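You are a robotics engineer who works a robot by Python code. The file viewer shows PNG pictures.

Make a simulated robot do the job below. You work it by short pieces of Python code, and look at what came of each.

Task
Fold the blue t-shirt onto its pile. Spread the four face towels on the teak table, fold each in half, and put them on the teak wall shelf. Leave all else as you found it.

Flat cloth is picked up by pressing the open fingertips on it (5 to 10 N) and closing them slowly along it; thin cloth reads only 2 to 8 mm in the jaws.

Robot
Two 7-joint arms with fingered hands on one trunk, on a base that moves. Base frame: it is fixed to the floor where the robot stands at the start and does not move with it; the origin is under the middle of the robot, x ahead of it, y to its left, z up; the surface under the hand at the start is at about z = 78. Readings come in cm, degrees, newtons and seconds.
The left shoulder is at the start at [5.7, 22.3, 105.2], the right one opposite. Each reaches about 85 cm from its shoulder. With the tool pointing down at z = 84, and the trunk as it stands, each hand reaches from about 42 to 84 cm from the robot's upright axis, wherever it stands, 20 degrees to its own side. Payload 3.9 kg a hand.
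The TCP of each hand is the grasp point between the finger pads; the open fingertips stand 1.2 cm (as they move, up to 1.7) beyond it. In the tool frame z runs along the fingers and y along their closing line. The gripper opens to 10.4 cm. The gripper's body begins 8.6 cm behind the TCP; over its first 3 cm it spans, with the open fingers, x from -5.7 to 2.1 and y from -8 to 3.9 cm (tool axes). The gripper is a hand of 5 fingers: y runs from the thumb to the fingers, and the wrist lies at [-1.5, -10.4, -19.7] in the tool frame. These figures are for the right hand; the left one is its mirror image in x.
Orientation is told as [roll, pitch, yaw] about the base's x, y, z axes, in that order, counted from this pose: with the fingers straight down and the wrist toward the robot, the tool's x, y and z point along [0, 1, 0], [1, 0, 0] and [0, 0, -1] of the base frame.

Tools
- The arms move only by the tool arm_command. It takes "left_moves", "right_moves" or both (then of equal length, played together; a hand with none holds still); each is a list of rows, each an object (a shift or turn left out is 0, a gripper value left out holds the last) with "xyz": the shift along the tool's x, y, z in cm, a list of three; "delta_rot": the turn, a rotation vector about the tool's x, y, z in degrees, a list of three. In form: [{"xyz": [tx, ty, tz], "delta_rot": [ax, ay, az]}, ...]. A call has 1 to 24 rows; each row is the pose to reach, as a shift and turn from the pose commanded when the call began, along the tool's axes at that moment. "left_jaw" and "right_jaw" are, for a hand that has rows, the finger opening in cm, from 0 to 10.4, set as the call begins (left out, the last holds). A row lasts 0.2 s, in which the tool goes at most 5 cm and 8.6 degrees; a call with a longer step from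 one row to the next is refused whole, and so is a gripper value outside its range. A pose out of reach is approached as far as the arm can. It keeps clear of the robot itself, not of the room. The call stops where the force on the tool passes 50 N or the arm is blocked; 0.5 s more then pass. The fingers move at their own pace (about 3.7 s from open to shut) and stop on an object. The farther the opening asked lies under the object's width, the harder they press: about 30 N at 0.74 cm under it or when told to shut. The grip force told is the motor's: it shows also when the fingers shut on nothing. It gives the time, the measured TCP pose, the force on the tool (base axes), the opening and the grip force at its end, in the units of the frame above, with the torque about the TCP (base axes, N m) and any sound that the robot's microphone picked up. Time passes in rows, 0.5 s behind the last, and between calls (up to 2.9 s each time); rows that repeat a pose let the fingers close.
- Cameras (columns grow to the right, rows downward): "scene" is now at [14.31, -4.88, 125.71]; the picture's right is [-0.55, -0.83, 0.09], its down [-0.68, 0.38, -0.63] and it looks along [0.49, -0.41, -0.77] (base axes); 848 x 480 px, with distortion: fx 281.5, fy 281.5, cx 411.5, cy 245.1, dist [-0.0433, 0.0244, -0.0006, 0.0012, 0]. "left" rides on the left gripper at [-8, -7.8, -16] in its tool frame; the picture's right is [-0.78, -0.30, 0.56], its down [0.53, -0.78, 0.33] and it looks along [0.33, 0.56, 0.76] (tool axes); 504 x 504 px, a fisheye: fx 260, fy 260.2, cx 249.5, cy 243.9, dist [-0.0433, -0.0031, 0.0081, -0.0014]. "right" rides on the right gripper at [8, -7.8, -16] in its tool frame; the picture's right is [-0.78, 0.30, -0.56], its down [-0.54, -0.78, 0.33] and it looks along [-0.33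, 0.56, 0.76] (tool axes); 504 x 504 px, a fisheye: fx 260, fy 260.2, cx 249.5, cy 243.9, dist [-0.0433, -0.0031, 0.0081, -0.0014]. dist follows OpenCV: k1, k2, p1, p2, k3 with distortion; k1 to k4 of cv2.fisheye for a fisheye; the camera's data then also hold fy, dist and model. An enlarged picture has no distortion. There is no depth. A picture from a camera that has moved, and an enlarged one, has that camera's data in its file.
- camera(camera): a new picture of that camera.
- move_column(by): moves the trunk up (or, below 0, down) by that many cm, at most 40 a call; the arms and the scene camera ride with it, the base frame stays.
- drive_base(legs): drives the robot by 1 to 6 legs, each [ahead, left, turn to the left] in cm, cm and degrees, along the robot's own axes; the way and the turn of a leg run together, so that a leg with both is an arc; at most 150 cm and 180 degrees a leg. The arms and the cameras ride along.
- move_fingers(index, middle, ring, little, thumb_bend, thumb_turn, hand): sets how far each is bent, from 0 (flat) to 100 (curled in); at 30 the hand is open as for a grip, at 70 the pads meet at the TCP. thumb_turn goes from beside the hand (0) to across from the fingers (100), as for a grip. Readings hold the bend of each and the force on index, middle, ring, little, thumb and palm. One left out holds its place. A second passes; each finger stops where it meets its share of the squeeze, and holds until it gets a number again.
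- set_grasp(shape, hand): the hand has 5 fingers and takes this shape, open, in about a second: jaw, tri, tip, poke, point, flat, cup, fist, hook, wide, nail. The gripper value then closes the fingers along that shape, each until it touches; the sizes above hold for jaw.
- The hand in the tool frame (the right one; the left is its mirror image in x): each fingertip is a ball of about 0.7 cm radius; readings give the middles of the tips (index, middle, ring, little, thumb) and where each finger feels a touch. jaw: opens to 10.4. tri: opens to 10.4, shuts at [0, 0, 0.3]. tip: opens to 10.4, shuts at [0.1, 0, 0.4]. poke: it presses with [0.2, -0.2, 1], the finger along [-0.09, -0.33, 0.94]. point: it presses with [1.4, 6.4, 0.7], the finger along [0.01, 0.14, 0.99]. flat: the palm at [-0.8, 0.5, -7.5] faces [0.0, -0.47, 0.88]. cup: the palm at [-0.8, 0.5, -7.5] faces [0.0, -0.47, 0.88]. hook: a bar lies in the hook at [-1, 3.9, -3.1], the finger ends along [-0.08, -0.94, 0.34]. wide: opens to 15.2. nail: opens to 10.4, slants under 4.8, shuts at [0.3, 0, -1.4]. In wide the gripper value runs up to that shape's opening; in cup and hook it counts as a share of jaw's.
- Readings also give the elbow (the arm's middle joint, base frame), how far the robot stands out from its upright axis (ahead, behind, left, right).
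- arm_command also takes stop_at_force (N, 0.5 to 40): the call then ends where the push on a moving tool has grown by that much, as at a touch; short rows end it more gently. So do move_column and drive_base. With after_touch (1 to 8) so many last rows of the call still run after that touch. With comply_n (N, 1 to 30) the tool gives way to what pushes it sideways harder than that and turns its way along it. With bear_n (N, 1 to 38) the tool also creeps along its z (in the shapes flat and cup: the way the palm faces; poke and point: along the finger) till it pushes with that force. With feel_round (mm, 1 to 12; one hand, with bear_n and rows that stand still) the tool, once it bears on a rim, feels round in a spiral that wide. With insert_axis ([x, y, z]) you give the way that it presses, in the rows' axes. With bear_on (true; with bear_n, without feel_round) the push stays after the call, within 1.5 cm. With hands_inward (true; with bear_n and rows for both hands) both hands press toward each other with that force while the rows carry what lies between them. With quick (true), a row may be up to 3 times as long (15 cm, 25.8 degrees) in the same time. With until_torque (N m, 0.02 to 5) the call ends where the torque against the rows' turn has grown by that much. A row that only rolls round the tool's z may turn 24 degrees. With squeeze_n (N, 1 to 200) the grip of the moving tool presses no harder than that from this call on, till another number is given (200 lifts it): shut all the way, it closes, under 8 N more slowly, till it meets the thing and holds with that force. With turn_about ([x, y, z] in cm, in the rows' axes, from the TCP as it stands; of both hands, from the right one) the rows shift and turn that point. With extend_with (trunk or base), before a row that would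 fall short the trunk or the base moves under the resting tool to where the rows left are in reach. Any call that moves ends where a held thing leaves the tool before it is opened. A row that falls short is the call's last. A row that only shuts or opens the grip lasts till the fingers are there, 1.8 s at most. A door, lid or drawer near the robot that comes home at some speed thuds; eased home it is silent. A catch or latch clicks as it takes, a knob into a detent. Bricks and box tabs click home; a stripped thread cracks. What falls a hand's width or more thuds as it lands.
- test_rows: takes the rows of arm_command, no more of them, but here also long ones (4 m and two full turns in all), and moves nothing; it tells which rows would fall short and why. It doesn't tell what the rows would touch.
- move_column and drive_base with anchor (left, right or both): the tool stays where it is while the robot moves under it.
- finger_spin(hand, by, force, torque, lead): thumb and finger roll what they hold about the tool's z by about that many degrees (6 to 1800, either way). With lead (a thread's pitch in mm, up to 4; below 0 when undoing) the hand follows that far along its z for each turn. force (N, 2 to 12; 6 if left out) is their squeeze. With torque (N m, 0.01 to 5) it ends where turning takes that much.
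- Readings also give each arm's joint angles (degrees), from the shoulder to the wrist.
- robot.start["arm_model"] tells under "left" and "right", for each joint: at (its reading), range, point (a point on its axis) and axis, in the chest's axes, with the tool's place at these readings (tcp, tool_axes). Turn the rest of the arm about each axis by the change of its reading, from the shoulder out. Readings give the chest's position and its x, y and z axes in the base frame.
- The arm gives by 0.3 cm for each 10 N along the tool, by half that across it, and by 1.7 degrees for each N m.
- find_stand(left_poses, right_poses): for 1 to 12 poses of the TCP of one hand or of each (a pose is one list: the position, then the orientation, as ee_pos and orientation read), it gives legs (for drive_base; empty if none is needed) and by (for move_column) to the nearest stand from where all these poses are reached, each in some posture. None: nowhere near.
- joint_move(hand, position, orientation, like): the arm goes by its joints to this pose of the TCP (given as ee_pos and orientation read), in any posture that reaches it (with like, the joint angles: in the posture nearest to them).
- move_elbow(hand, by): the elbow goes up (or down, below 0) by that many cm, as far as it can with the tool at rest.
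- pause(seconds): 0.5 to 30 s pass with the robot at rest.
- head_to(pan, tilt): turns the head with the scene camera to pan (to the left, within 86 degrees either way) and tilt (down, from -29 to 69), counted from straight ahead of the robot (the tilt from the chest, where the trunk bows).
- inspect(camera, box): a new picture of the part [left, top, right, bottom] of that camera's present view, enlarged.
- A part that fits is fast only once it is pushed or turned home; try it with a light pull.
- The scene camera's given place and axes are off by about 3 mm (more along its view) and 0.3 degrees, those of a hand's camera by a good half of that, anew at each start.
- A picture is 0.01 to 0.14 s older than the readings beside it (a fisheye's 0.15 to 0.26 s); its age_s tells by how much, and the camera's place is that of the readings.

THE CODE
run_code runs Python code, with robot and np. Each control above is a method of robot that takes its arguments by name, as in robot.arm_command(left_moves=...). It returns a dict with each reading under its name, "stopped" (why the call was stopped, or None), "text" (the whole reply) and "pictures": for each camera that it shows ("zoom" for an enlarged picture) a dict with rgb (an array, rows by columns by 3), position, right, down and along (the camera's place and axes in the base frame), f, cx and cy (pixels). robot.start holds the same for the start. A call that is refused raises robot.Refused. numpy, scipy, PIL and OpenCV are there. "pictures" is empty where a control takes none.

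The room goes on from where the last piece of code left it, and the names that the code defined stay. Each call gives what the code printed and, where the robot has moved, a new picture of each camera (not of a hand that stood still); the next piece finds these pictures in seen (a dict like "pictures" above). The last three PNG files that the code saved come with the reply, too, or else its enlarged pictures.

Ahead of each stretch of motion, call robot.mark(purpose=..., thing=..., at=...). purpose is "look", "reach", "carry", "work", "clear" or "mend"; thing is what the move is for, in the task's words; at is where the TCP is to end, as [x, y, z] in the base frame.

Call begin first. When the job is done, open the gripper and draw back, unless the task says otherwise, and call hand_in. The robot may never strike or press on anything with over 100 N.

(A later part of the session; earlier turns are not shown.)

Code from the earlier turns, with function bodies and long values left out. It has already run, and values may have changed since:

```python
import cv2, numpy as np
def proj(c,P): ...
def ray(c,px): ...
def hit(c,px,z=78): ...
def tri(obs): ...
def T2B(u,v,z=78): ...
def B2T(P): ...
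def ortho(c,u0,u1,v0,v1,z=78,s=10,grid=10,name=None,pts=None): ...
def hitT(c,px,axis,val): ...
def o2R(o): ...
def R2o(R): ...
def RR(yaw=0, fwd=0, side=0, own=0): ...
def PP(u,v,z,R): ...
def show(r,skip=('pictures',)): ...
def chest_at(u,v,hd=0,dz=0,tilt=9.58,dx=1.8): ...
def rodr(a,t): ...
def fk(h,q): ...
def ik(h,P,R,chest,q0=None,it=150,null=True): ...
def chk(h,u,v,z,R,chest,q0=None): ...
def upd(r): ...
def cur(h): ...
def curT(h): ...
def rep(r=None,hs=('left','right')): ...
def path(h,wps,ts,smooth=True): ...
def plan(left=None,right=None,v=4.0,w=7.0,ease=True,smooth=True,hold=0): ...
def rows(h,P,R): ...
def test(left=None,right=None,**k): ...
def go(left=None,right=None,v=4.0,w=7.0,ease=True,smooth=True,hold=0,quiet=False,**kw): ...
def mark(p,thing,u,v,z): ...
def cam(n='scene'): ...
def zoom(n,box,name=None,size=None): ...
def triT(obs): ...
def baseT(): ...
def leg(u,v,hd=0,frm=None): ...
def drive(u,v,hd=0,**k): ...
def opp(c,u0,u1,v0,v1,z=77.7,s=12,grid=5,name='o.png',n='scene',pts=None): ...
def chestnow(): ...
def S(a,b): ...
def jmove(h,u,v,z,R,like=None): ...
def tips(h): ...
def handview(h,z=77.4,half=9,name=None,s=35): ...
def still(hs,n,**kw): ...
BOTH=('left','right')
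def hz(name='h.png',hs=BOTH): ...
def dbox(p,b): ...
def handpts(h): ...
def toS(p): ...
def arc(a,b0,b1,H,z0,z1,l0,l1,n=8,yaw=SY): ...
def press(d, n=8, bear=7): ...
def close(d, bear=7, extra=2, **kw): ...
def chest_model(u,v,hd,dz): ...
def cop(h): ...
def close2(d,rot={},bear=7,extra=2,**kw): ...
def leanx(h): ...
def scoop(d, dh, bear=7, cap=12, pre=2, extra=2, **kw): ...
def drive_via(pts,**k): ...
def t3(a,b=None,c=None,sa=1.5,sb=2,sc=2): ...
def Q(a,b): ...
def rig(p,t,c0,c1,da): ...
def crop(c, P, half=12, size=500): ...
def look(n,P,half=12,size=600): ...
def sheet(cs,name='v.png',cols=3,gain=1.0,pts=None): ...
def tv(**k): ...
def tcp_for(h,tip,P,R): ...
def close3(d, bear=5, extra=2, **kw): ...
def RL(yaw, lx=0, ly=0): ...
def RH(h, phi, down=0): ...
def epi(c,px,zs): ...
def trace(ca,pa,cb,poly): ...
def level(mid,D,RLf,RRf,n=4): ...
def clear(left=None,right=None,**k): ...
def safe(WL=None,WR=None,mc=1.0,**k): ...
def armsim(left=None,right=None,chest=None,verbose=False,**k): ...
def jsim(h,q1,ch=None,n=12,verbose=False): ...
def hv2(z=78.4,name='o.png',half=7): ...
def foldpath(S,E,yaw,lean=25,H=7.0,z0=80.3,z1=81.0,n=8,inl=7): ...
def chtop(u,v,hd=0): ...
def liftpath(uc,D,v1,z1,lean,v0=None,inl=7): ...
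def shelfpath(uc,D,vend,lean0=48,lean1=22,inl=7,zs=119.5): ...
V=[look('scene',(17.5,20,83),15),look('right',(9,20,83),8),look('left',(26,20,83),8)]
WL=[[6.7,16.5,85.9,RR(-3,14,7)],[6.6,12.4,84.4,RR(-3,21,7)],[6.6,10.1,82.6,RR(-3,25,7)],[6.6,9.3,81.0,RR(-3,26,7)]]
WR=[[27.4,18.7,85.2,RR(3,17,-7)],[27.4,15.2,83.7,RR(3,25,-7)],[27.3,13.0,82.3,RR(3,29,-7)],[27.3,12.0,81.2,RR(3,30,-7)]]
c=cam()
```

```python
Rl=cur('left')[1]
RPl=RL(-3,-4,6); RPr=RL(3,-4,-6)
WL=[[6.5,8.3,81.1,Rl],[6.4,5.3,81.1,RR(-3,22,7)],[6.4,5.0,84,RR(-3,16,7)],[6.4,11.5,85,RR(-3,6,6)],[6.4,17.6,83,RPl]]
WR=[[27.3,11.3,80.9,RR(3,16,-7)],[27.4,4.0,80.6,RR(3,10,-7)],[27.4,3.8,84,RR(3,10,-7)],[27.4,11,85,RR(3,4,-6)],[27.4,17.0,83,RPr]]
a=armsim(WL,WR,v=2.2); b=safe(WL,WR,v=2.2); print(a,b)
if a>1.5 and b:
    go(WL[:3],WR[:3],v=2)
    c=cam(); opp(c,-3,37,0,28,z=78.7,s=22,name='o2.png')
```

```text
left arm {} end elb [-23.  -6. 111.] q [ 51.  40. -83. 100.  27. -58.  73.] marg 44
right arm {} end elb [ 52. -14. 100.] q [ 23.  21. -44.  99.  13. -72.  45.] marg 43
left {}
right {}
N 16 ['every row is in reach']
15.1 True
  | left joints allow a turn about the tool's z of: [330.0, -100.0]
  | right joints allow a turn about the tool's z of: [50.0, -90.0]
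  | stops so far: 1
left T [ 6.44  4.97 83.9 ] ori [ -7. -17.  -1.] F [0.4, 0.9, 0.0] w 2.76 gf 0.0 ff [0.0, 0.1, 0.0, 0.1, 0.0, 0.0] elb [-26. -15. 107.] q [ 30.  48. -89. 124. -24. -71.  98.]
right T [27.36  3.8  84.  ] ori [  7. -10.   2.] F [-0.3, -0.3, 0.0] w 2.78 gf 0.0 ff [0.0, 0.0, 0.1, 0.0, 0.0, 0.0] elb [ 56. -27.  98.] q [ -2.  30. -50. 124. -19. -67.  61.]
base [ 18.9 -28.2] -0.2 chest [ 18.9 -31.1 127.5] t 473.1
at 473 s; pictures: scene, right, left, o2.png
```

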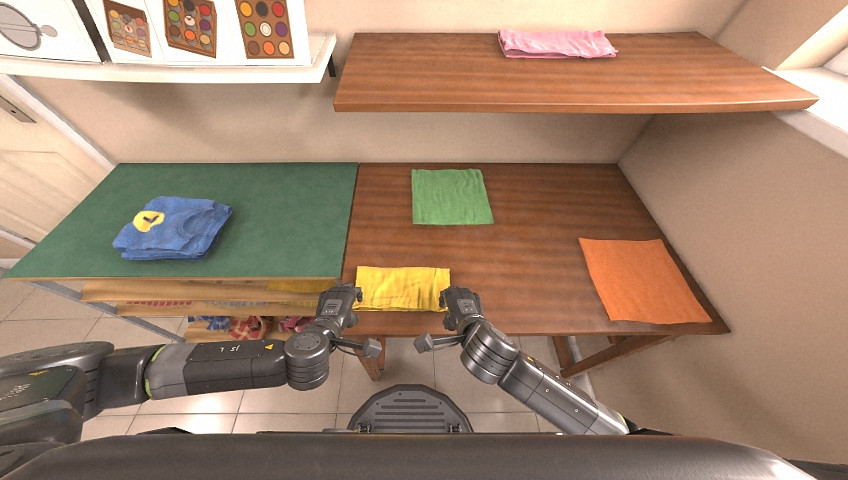

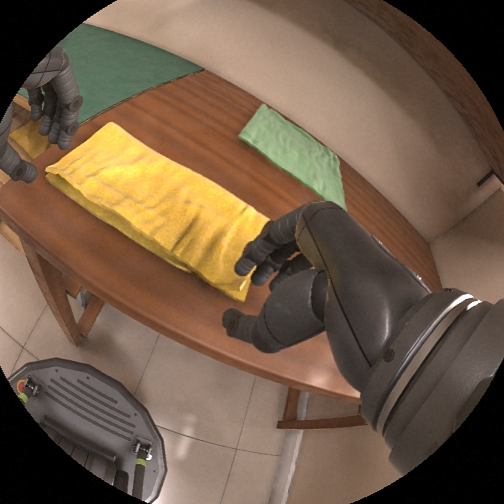

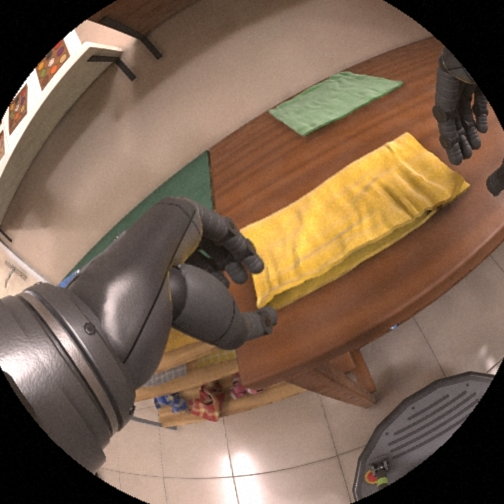

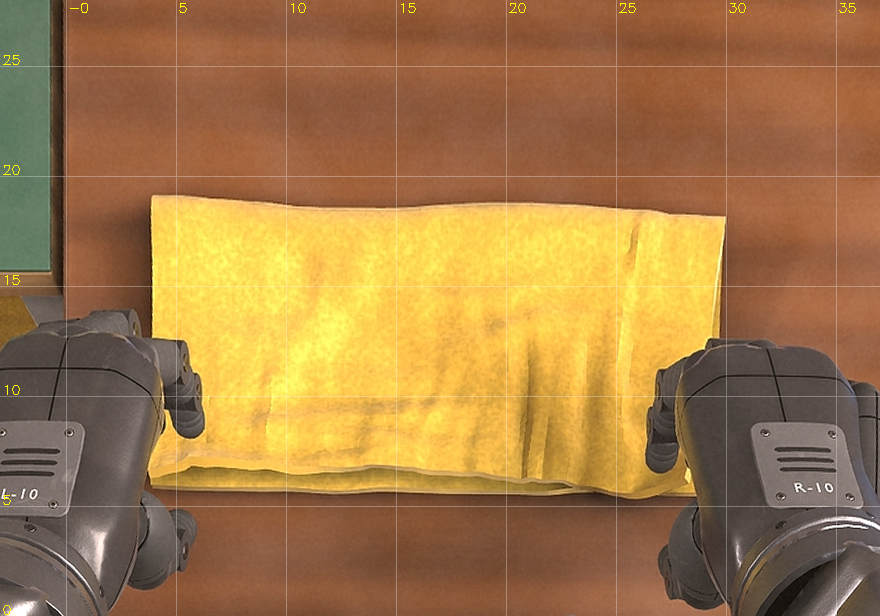

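```python
WL=[[6.4,11.5,84.8,RR(-3,6,6)],[6.5,17.5,82.5,RPl]]; WR=[[27.4,11,84.8,RR(3,4,-6)],[27.3,17.0,82.5,RPr]]
mark('reach','yellow face towel',27.3,17,79.5)
go(WL,WR,v=2.8,left_jaw=3.3,right_jaw=3.3)
hv2(z=79.0); print(tips('left').round(1)[[0,1,4]],tips('right').round(1)[[0,1,4]])
```

```text
| left joints allow a turn about the tool's z of: [40.0, -140.0]
  | right joints allow a turn about the tool's z of: [90.0, -170.0]
  | stops so far: 1
left T [ 6.48 17.52 82.42] ori [-6.  4. -3.] F [0.0, 0.0, -0.1] w 3.27 gf 0.0 ff [0.0, 0.0, 0.0, 0.0, 0.0, 0.0] elb [-23.  -6. 111.] q [ 51.  40. -85. 100.  26. -57.  75.]
right T [27.28 16.97 82.37] ori [6. 4. 3.] F [-0.4, -0.4, 0.3] w 3.29 gf 0.1 ff [0.0, 0.0, 0.0, 0.0, 0.1, 0.0] elb [ 52. -14.  99.] q [ 23.  21. -45.  98.  12. -72.  46.]
base [ 18.9 -28.2] -0.2 chest [ 18.9 -31.  127.4] t 475.5
[[ 7.3 19.8 81.9]
 [ 5.6 19.9 81.7]
 [ 6.5 15.  82.2]] [[26.6 19.3 81.9]
 [28.2 19.3 81.7]
 [27.4 14.5 82.2]]
at 476 s; pictures: scene, right, left, o.png
```

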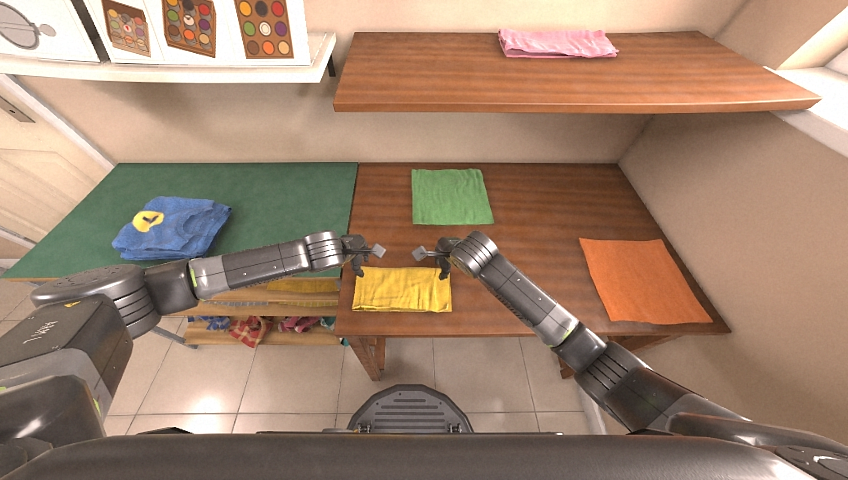

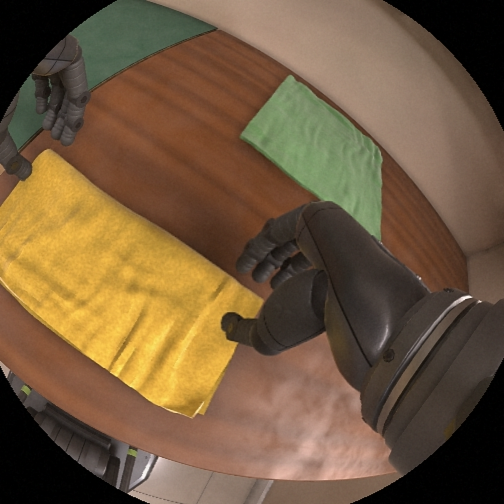

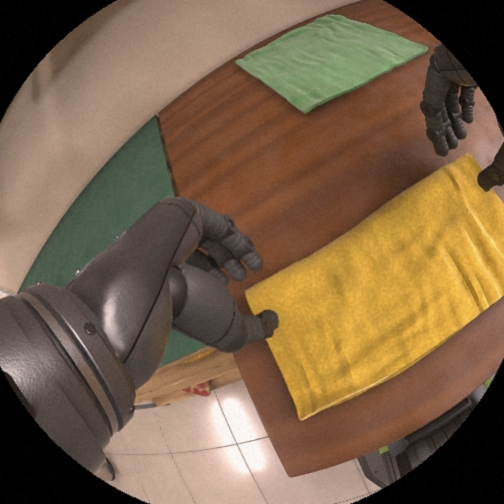

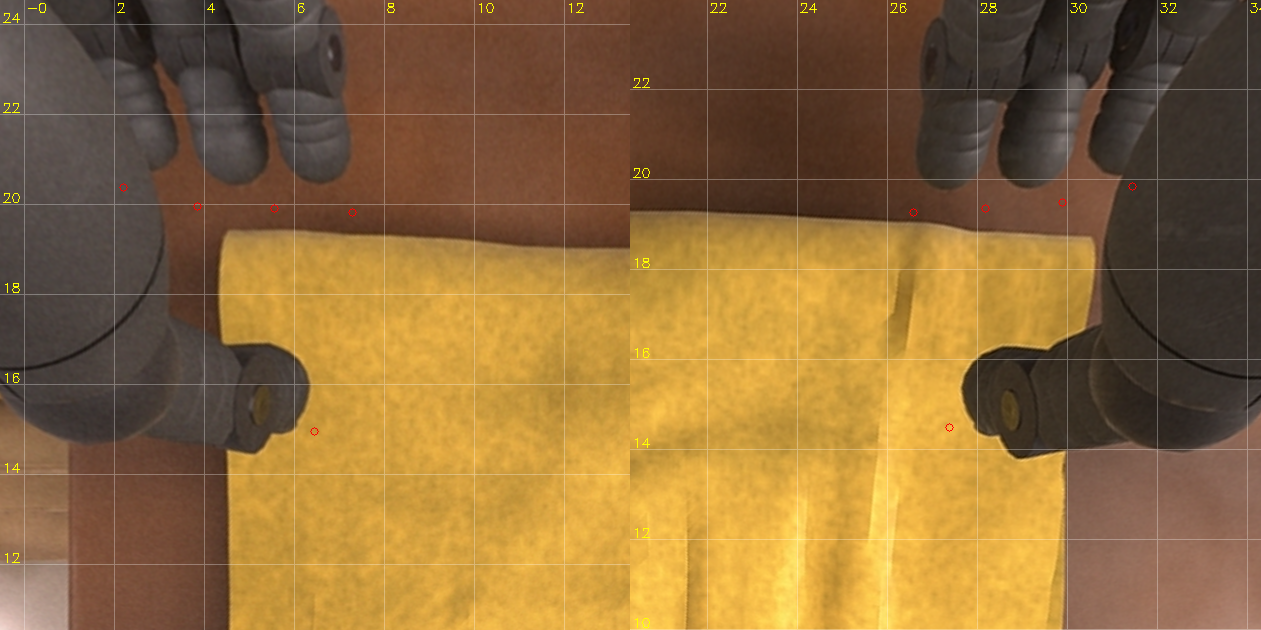

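```python
go([[6.85,17.85,80.5,RPl]],[[27.55,17.55,80.5,RPr]],v=2,quiet=True)
press({'left':[0,0],'right':[0,0]},7,7)
scoop({'left':-1,'right':-1},{'left':0.5,'right':0.5},cap=8,pre=0)
hz('h2.png')
D=np.linalg.norm(curT('left')-curT('right')); print(D)
WL,WR=liftpath(17.5,D-0.15,22,131.5,45)
a=armsim(WL,WR,v=3.2); b=safe(WL,WR,v=3.2)
if a>2 and b:
    mark('carry','yellow face towel',34.3,59,122.8)
    r=go(WL[:2],WR[:2],v=2.5)
hz('h.png')
```

```text
| left joints allow a turn about the tool's z of: [40.0, -150.0]
  | right joints allow a turn about the tool's z of: [90.0, -140.0]
  | stops so far: 1
left T [ 7.03 17.77 79.39] ori [-6.  4. -3.] F [0.4, 1.2, 6.3] w 3.33 gf 0.0 ff [0.0, 1.3, 0.1, 0.0, 0.0, 0.0] elb [-21.  -6. 110.] q [ 49.  37. -85.  94.  24. -54.  75.]
right T [27.54 17.5  79.61] ori [6. 4. 3.] F [0.0, -2.3, 7.0] w 3.15 gf 0.1 ff [0.0, 2.7, 0.1, 0.1, 0.0, 0.1] elb [ 51. -14.  99.] q [ 22.  20. -45.  93.  11. -66.  45.]
base [ 18.9 -28.2] -0.2 chest [ 18.9 -31.1 127.4] t 478.9
  | left joints allow a turn about the tool's z of: [40.0, -150.0]
  | right joints allow a turn about the tool's z of: [100.0, -130.0]
  | stops so far: 1
left T [ 7.07 16.06 79.41] ori [-6.  8. -3.] F [-1.5, 0.0, 7.8] w 0.0 gf 30.2 ff [0.0, 0.1, 0.0, 0.0, 0.0, 0.0] elb [-22.  -6. 110.] q [ 49.  38. -85.  96.  28. -56.  73.]
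right T [27.5  15.92 79.6 ] ori [6. 8. 3.] F [0.2, 1.3, 6.1] w 0.0 gf 30.4 ff [0.0, 0.0, 0.0, 0.0, 0.0, 0.1] elb [ 52. -14.  99.] q [ 22.  21. -45.  94.  15. -70.  44.]
base [ 18.9 -28.2] -0.2 chest [ 18.9 -31.1 127.4] t 481.1
20.42965246889922
left arm {} end elb [-23.  -1. 126.] q [ 84.  40. -60. 129.  21. -91.  72.] marg 15
right arm {} end elb [ 47.   1. 113.] q [  60.   13.  -32.  127.    1. -100.   39.] marg 15
left {}
right {}
N 19 ['every row is in reach']
  | left joints allow a turn about the tool's z of: [80.0, -70.0]
  | right joints allow a turn about the tool's z of: [70.0, -250.0]
  | stops so far: 1
left T [ 7.24 19.64 93.04] ori [ -6. -18.  -1.] F [0.0, 0.8, -0.5] w 0.0 gf 30.1 ff [0.0, 0.0, 0.0, 0.0, 0.1, 0.0] elb [-25.  -8. 111.] q [ 49.  44. -79. 116.   2. -67.  85.]
right T [27.57 19.53 93.15] ori [  6. -18.   1.] F [-0.1, -0.1, -0.1] w 0.0 gf 29.7 ff [0.0, 0.1, 0.0, 0.0, 0.0, 0.0] elb [ 53. -15.  99.] q [ 20.  24. -42. 115.  -4. -70.  50.]
base [ 18.9 -28.2] -0.2 chest [ 18.9 -31.  127.4] t 483.2
at 485 s; pictures: scene, right, left, h2.png, h.png
```

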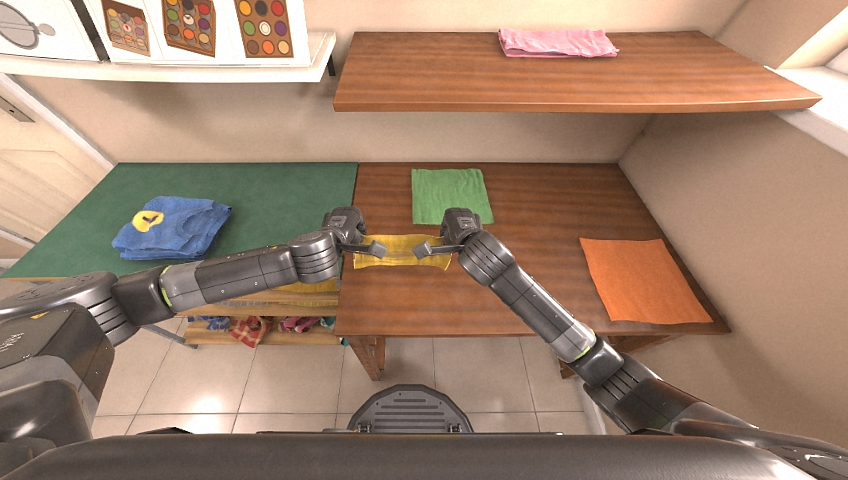

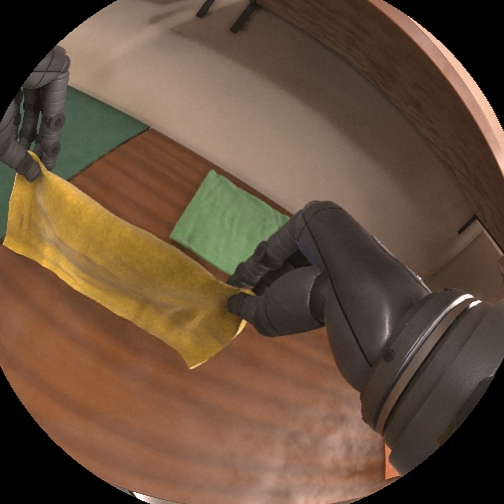

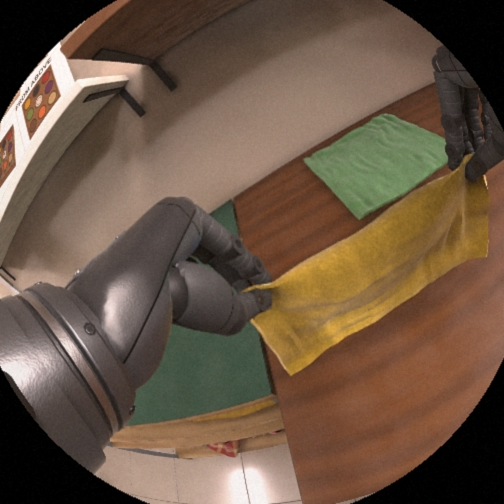

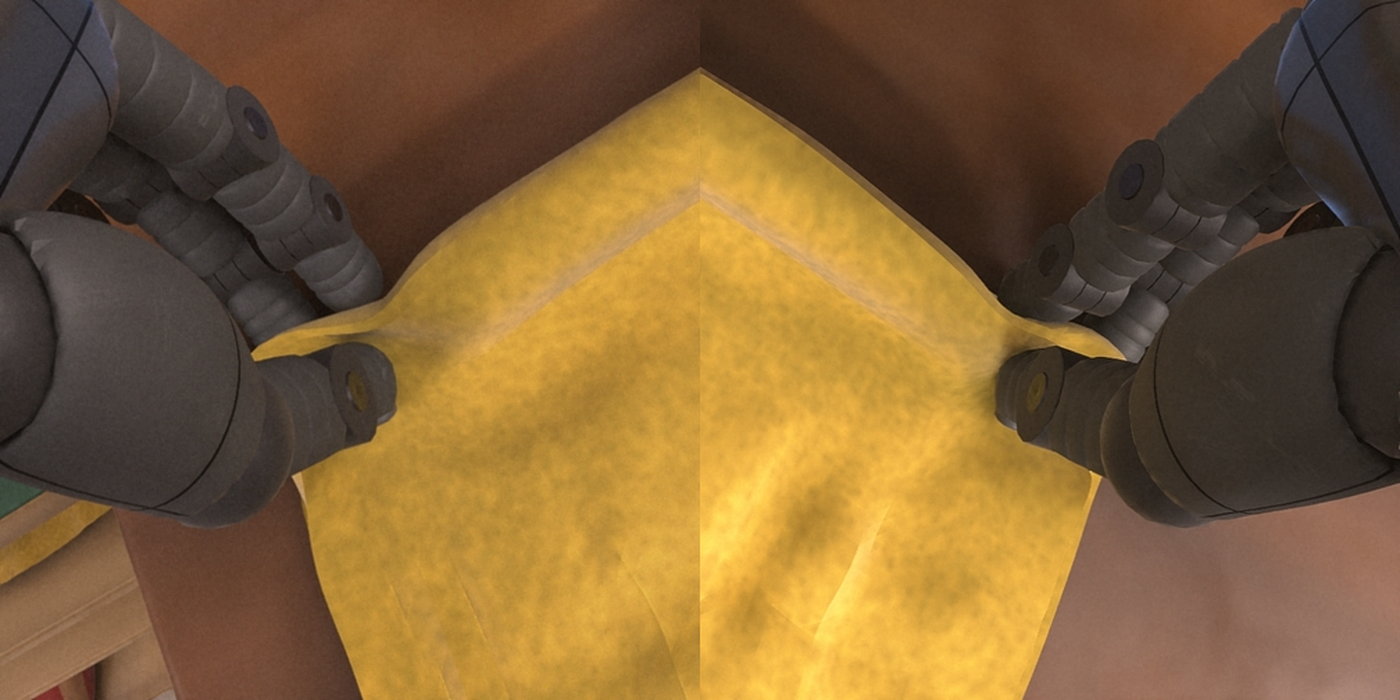

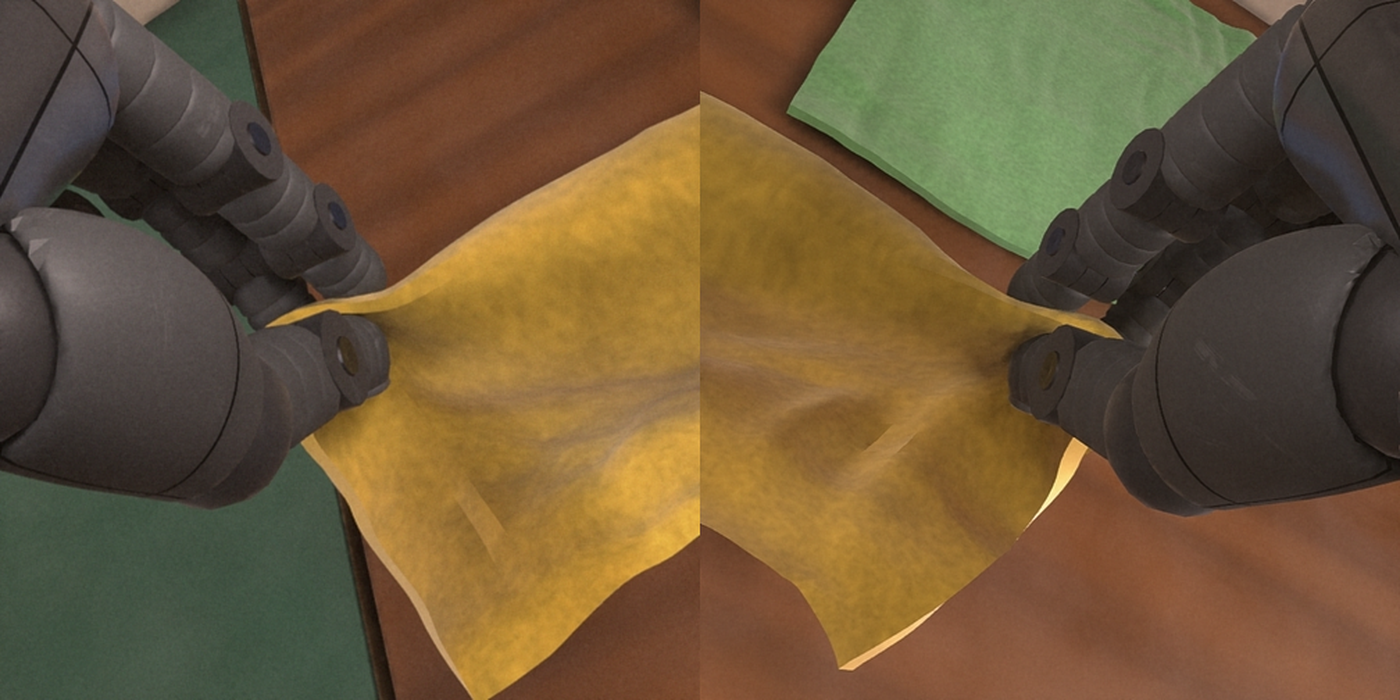

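```python
r=go(WL[2:],WR[2:],v=3.4)
if not r['stopped']:
    drive(29,-17,0)
    WL,WR=shelfpath(24.5,20.3,59.5,lean0=45,lean1=22,zs=119.7)
    a=armsim(WL,WR,v=2.5); b=safe(WL,WR,v=2.5)
    if a>2 and b: go(WL,WR,v=2.5)
hz('h.png'); c=cam(); opp(c,0,50,28,68,z=120.2,s=18)
```

```text
| left joints allow a turn about the tool's z of: [250.0, -30.0]
  | right joints allow a turn about the tool's z of: [50.0, -250.0]
  | stops so far: 1
left T [  7.4   22.08 131.46] ori [ -7. -45.   3.] F [0.7, 1.5, -0.8] w 0.0 gf 30.1 ff [0.1, 0.0, 0.1, 0.0, 0.1, 0.0] elb [-23.  -1. 126.] q [ 84.  40. -59. 130.  21. -92.  71.]
right T [ 27.86  21.77 131.51] ori [  7. -45.  -3.] F [0.0, -0.1, -0.1] w 0.0 gf 30.2 ff [0.0, 0.1, 0.0, 0.1, 0.0, 0.0] elb [ 47.   1. 113.] q [  60.   12.  -32.  128.   -0. -101.   39.]
base [ 18.9 -28.2] -0.2 chest [ 18.9 -30.9 127.4] t 489.0
  | stops so far: 1
left T [ 17.69  33.13 131.46] ori [ -7. -45.   3.] F [1.2, 1.6, -0.4] w 0.0 gf 30.4 ff [0.0, 0.0, 0.0, 0.0, 0.0, 0.0] elb [-13.  10. 126.] q [ 84.  40. -59. 130.  21. -92.  71.]
right T [ 38.08  32.77 131.52] ori [  7. -45.  -3.] F [0.0, -0.4, 0.3] w 0.0 gf 29.9 ff [0.0, 0.1, 0.0, 0.0, 0.1, 0.0] elb [ 58.  13. 113.] q [  60.   12.  -32.  128.   -0. -101.   39.]
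base [ 29.3 -16.9] -0.2 chest [ 29.2 -19.8 127.4] t 491.2
left arm {'white': (3.3, 13, 0.75)} end elb [ -1.  16. 127.] q [ 89.  17. -62.  48.  47. -54.  32.] marg 40
right arm {'teak': (4.7, 11, 0.25)} end elb [ 49.  17. 125.] q [ 82.  -3. -30.  39.  16. -59.  25.] marg 20
left {'white': (3.3, 'wrist'), 'wall': (4.0, 'knuckle')}
right {'wall': (4.0, 'knuckle')}
N 14 ['every row is in reach']
  | left joints allow a turn about the tool's z of: [40.0, -50.0]
  | right joints allow a turn about the tool's z of: [30.0, -30.0]
  | stops so far: 1
left T [ 14.42  59.52 122.75] ori [ -6. -22.  -0.] F [0.4, 1.1, 0.0] w 0.0 gf 29.8 ff [0.0, 0.0, 0.1, 0.0, 0.0, 0.0] elb [ -1.  16. 127.] q [ 88.  18. -61.  50.  46. -54.  32.]
right T [ 34.58  59.58 122.81] ori [  7. -22.   0.] F [-0.2, -0.3, 0.7] w 0.0 gf 29.9 ff [0.1, 0.0, 0.0, 0.0, 0.0, 0.0] elb [ 50.  17. 126.] q [ 84.  -1. -39.  41.  22. -59.  29.]
base [ 29.3 -16.9] -0.2 chest [ 29.1 -19.6 127.4] t 495.9
at 496 s; pictures: scene, right, left, h.png, o.png
```

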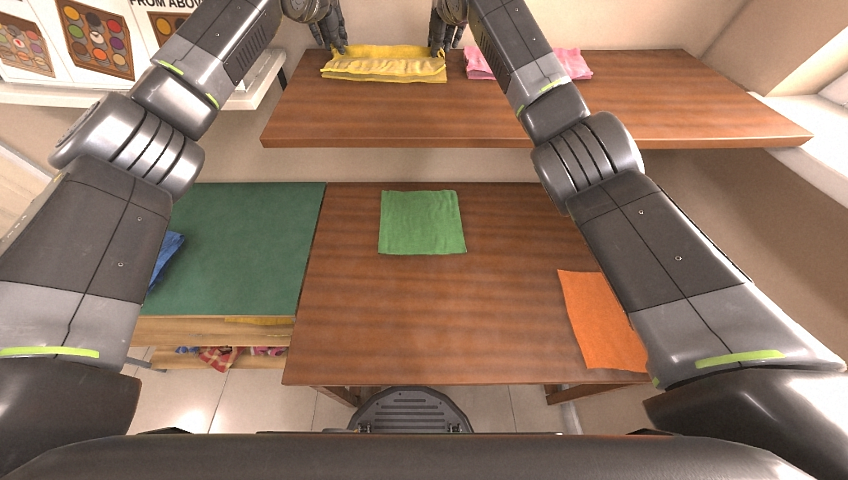

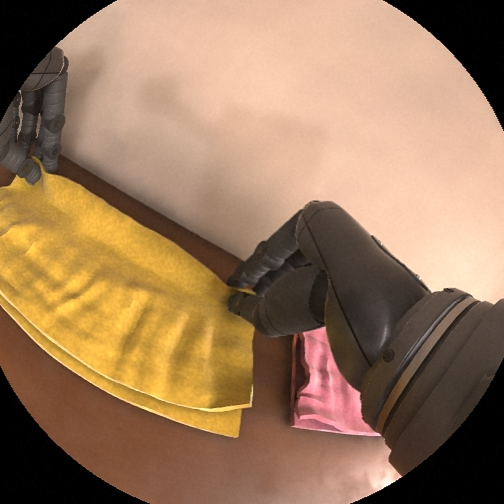

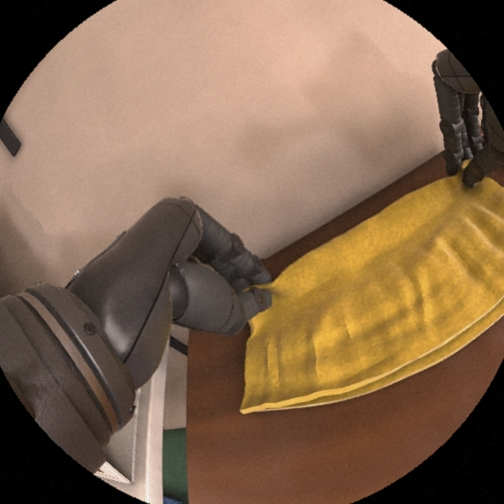

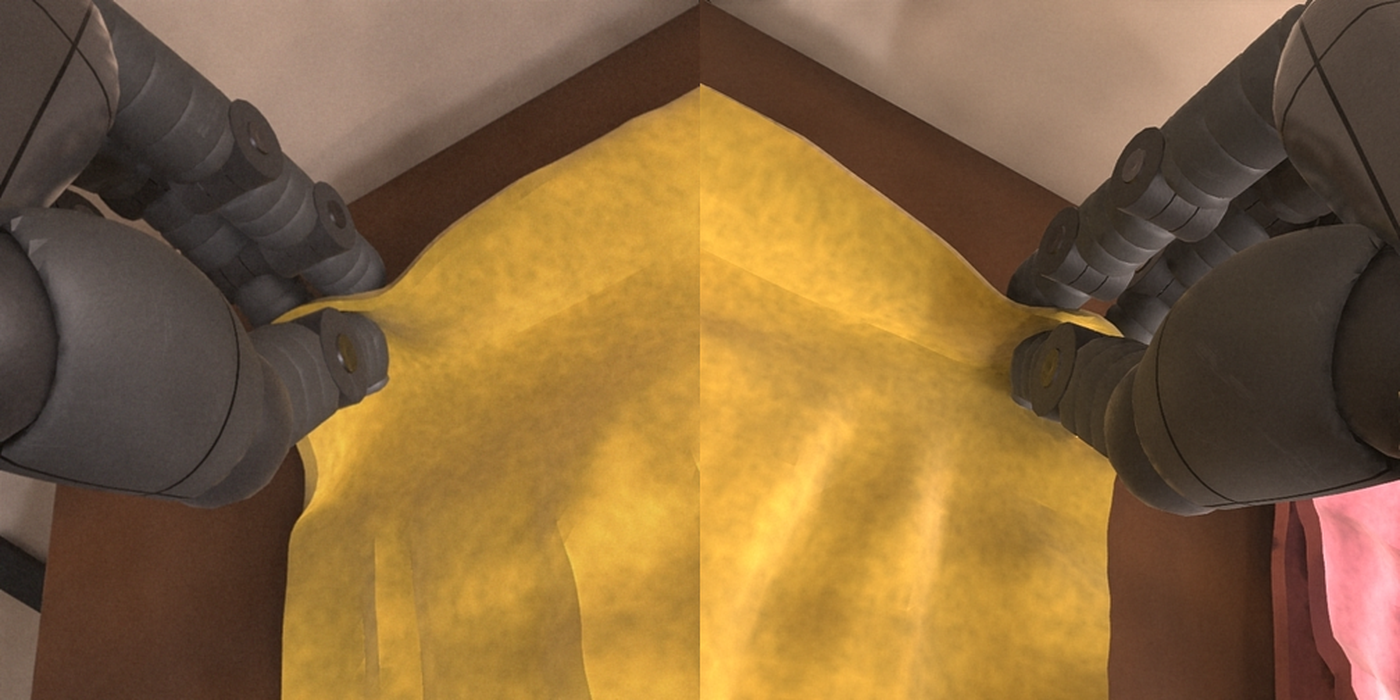

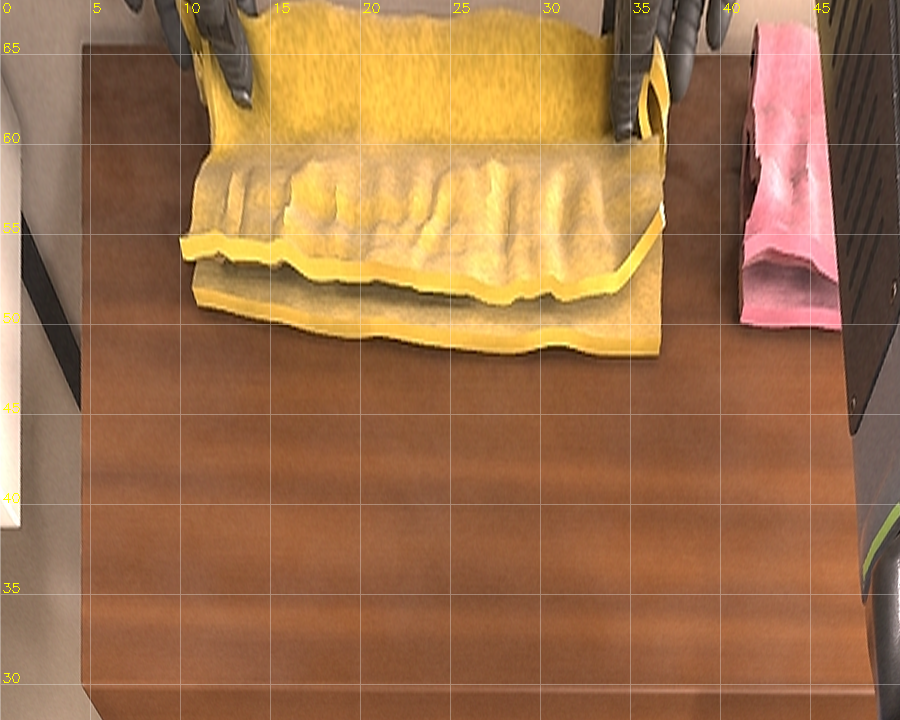

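```python
Rl,Rr=cur('left')[1],cur('right')[1]
go([[14.3,59.9,123.2,Rl]],[[34.7,59.9,123.2,Rr]],v=1,hold=2,left_jaw=2.7,right_jaw=2.7,quiet=True) if False else None
WL=[[14.2,60.2,123.2,Rl],[13.8,61.0,123.8,RR(-3,25,7)],[14,60.3,127,RR(-3,28,7)],[17,46,129,RR(-3,35,7)]]
WR=[[34.8,60.2,123.2,Rr],[35.6,61.0,123.8,RR(3,25,-7)],[36.5,60.3,127,RR(3,28,-7)],[40,46,129,RR(3,35,-7)]]
a=armsim(WL,WR,v=2.2); b=safe(WL,WR,v=2.2)
if a>2 and b:
    mark('clear','yellow face towel',40,46,129)
    still(BOTH,3,left_jaw=2.7,right_jaw=2.7)
    go(WL,WR,v=2.2)
    P=(24,55,120); V=[look('scene',P,15),look('left',P,15),look('right',P,15)]; sheet(V,gain=1.0)
    opp(cam('right'),5,45,42,68,z=120.2,s=22,n='right')
```

```text
left arm {'white': (2.8, 1, 0.75)} end elb [-10.  13. 126.] q [ 84.  34. -61.  99.  29. -73.  60.] marg 42
right arm {'teak': (5.8, 6, 0.25)} end elb [ 61.  14. 118.] q [ 69.  19. -37.  98.  17. -81.  41.] marg 34
left {'white': (2.8, 'wrist'), 'wall': (3.0, 'knuckle')}
right {'wall': (3.0, 'knuckle')}
N 11 ['every row is in reach']
  | left joints allow a turn about the tool's z of: [40.0, -50.0]
  | right joints allow a turn about the tool's z of: [30.0, -30.0]
  | stops so far: 1
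left T [ 14.4   59.51 122.78] ori [ -6. -22.  -0.] F [0.2, 1.1, -0.3] w 2.83 gf 0.0 ff [0.0, 0.1, 0.0, 0.1, 0.1, 0.0] elb [ -1.  16. 127.] q [ 88.  18. -61.  50.  46. -54.  32.]
right T [ 34.6   59.55 122.84] ori [  7. -22.   0.] F [-0.3, -0.3, 2.5] w 2.65 gf 0.0 ff [0.1, 0.0, 0.1, 0.0, 0.0, 0.1] elb [ 50.  17. 126.] q [ 84.  -1. -39.  40.  22. -59.  29.]
base [ 29.3 -16.9] -0.2 chest [ 29.1 -19.6 127.4] t 498.2
  | left joints allow a turn about the tool's z of: [150.0, -150.0]
  | right joints allow a turn about the tool's z of: [100.0, -140.0]
  | stops so far: 1
left T [ 16.96  45.89 128.97] ori [ -7. -35.   1.] F [0.5, 1.5, -0.3] w 2.83 gf 0.0 ff [0.1, 0.1, 0.0, 0.1, 0.0, 0.1] elb [-10.  12. 125.] q [ 84.  34. -60. 100.  30. -73.  60.]
right T [ 40.02  45.95 129.04] ori [  6. -35.  -1.] F [-0.1, -0.1, 0.5] w 2.65 gf 0.0 ff [0.1, 0.1, 0.0, 0.0, 0.0, 0.0] elb [ 62.  14. 119.] q [ 71.  21. -40.  98.  19. -80.  44.]
base [ 29.3 -16.9] -0.2 chest [ 29.2 -19.7 127.3] t 501.6
at 502 s; pictures: scene, right, left, v.png, o.png
```

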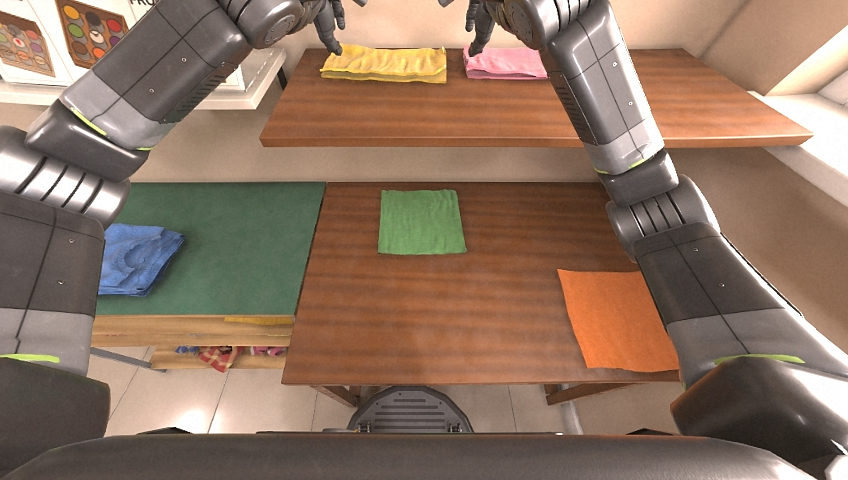

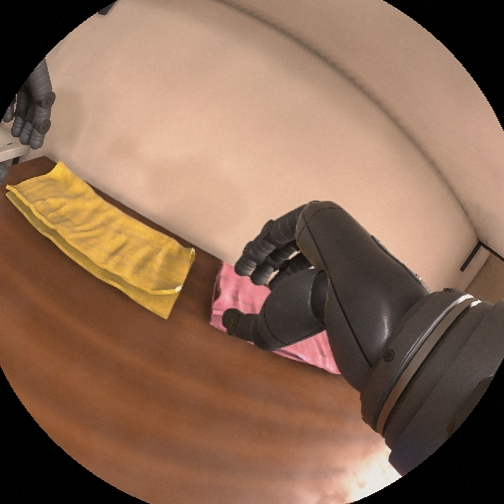

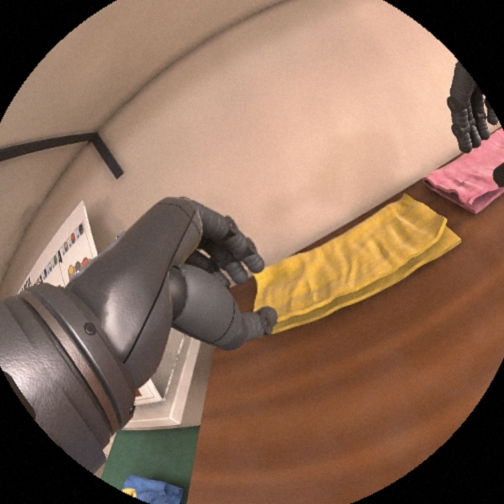

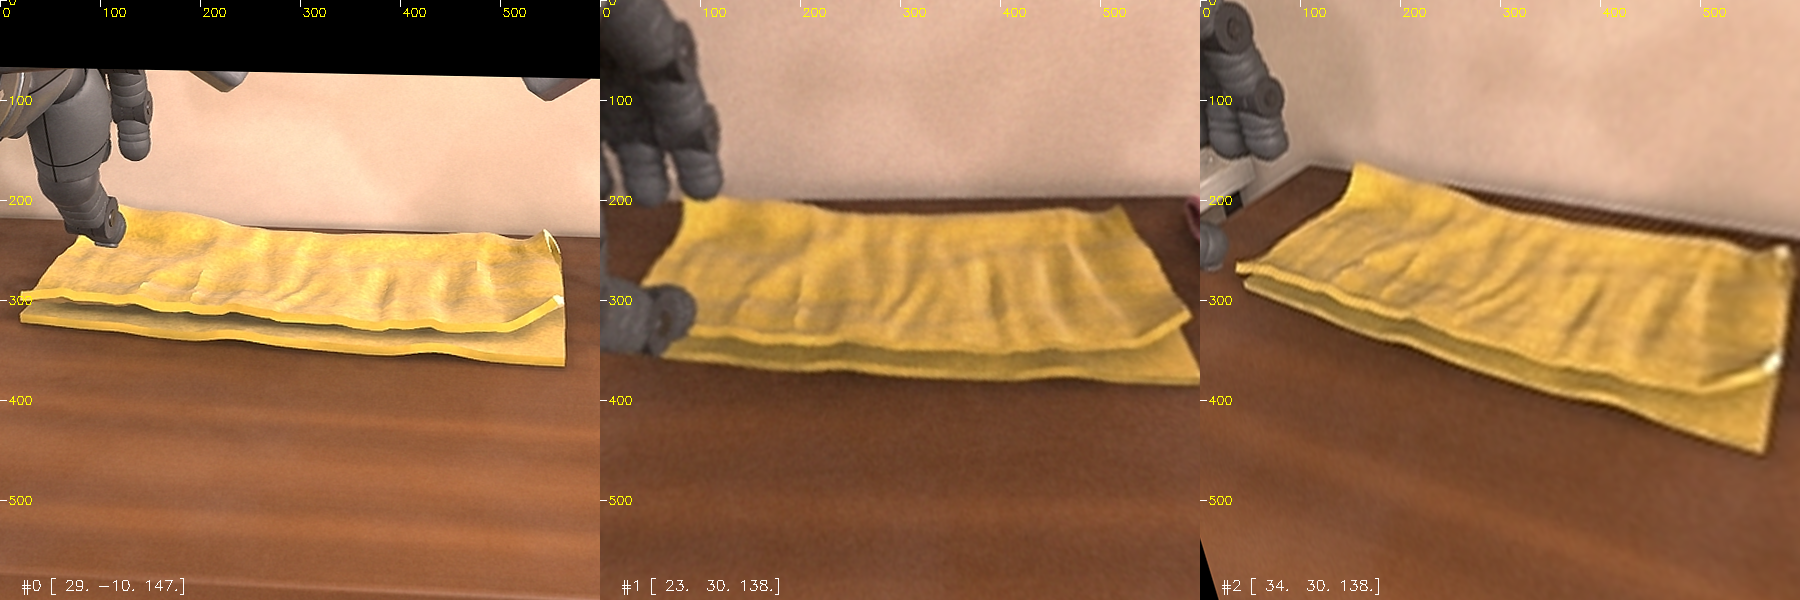

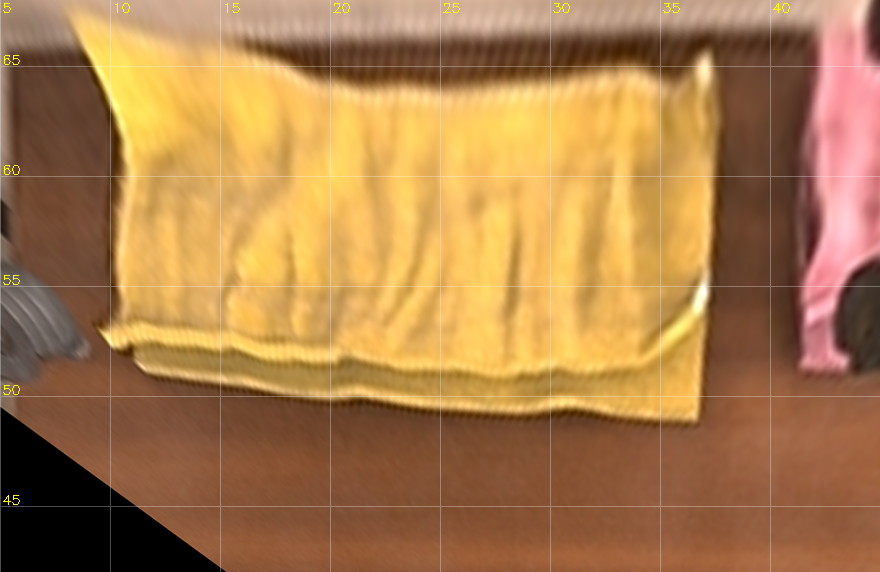

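```python
print('curl',tv(v0=(560,298),v1=(585,312),v2=(578,355)),'bottom corner',tv(v0=(565,364),v2=(562,452)),'top edge',tv(v0=(510,328),v1=(535,345),v2=(505,385)))
mark('reach','green face towel',43.3,36.5,79.5)
drive(32.5,-25.5,0)
RPl=RL(-3,6,5); RPr=RL(3,6,-5)
WL=[[21,24,127.5,RR(-3,35,7)],[21.5,20.5,115,RR(-3,27,7)],[22,21,98,RR(-3,18,7)],[22,30,86.5,RR(-3,9,6)],[22,36.6,82.5,RPl]]
WR=[[43,24,127.5,RR(3,35,-7)],[43.2,20.5,115,RR(3,27,-7)],[43.3,21,98,RR(3,18,-7)],[43.3,30,86.5,RR(3,9,-6)],[43.3,36.7,82.5,RPr]]
a=armsim(WL,WR,v=4); b=safe(WL,WR,v=4); print(a,b)
if a>2 and b:
    go(WL,WR,v=4,left_jaw=3.0,right_jaw=3.0)
    hv2(); print(tips('left').round(1)[[0,1,4]],tips('right').round(1)[[0,1,4]])
```

```text
curl (array([ 36.6,  51.9, 121.9]), array([ 3.1,  9.5, 13.4])) bottom corner (array([ 36.7,  49.8, 119.4]), array([1.4, 1.8])) top edge (array([ 34.2,  50.8, 120.7]), array([2.2, 6.1, 8.1]))
  | stops so far: 1
left T [ 20.15  37.27 128.99] ori [ -7. -35.   1.] F [0.7, 1.5, -0.3] w 2.83 gf 0.0 ff [0.0, 0.0, 0.0, 0.1, 0.0, 0.1] elb [ -7.   4. 126.] q [ 84.  34. -60.  99.  30. -73.  59.]
right T [ 43.16  37.36 128.99] ori [  6. -35.  -1.] F [0.3, -0.4, -0.1] w 2.65 gf 0.1 ff [0.1, 0.0, 0.1, 0.0, 0.0, 0.1] elb [ 66.   5. 119.] q [ 71.  21. -40.  98.  19. -80.  44.]
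base [ 32.5 -25.8] -0.1 chest [ 32.5 -28.4 127.3] t 503.4
left arm {} end elb [  0.   2. 111.] q [ 58.  21. -83.  62.  29. -40.  63.] marg 44
right arm {} end elb [ 63.  -1. 106.] q [ 46.  17. -57.  61.  22. -45.  44.] marg 40
left {}
right {}
N 19 ['every row is in reach']
12.0 True
  | left joints allow a turn about the tool's z of: [20.0, -70.0]
  | right joints allow a turn about the tool's z of: [70.0, -30.0]
  | stops so far: 1
left T [21.84 36.68 82.43] ori [-5. -6. -3.] F [0.5, 0.5, 0.2] w 2.99 gf 0.1 ff [0.0, 0.0, 0.0, 0.0, 0.0, 0.0] elb [ -0.   2. 111.] q [ 57.  22. -82.  62.  28. -40.  62.]
right T [43.34 36.8  82.37] ori [ 5. -6.  3.] F [0.0, 0.0, 0.3] w 2.81 gf 0.0 ff [0.0, 0.0, 0.0, 0.0, 0.0, 0.0] elb [ 63.  -1. 106.] q [ 46.  17. -56.  61.  21. -45.  44.]
base [ 32.5 -25.8] -0.1 chest [ 32.4 -28.4 127.3] t 508.3
[[22.6 38.9 82.2]
 [20.9 38.9 82.1]
 [21.7 34.4 81.9]] [[42.5 39.  82.2]
 [44.3 39.1 82.1]
 [43.4 34.7 81.9]]
at 508 s; pictures: scene, right, left, o.png
```

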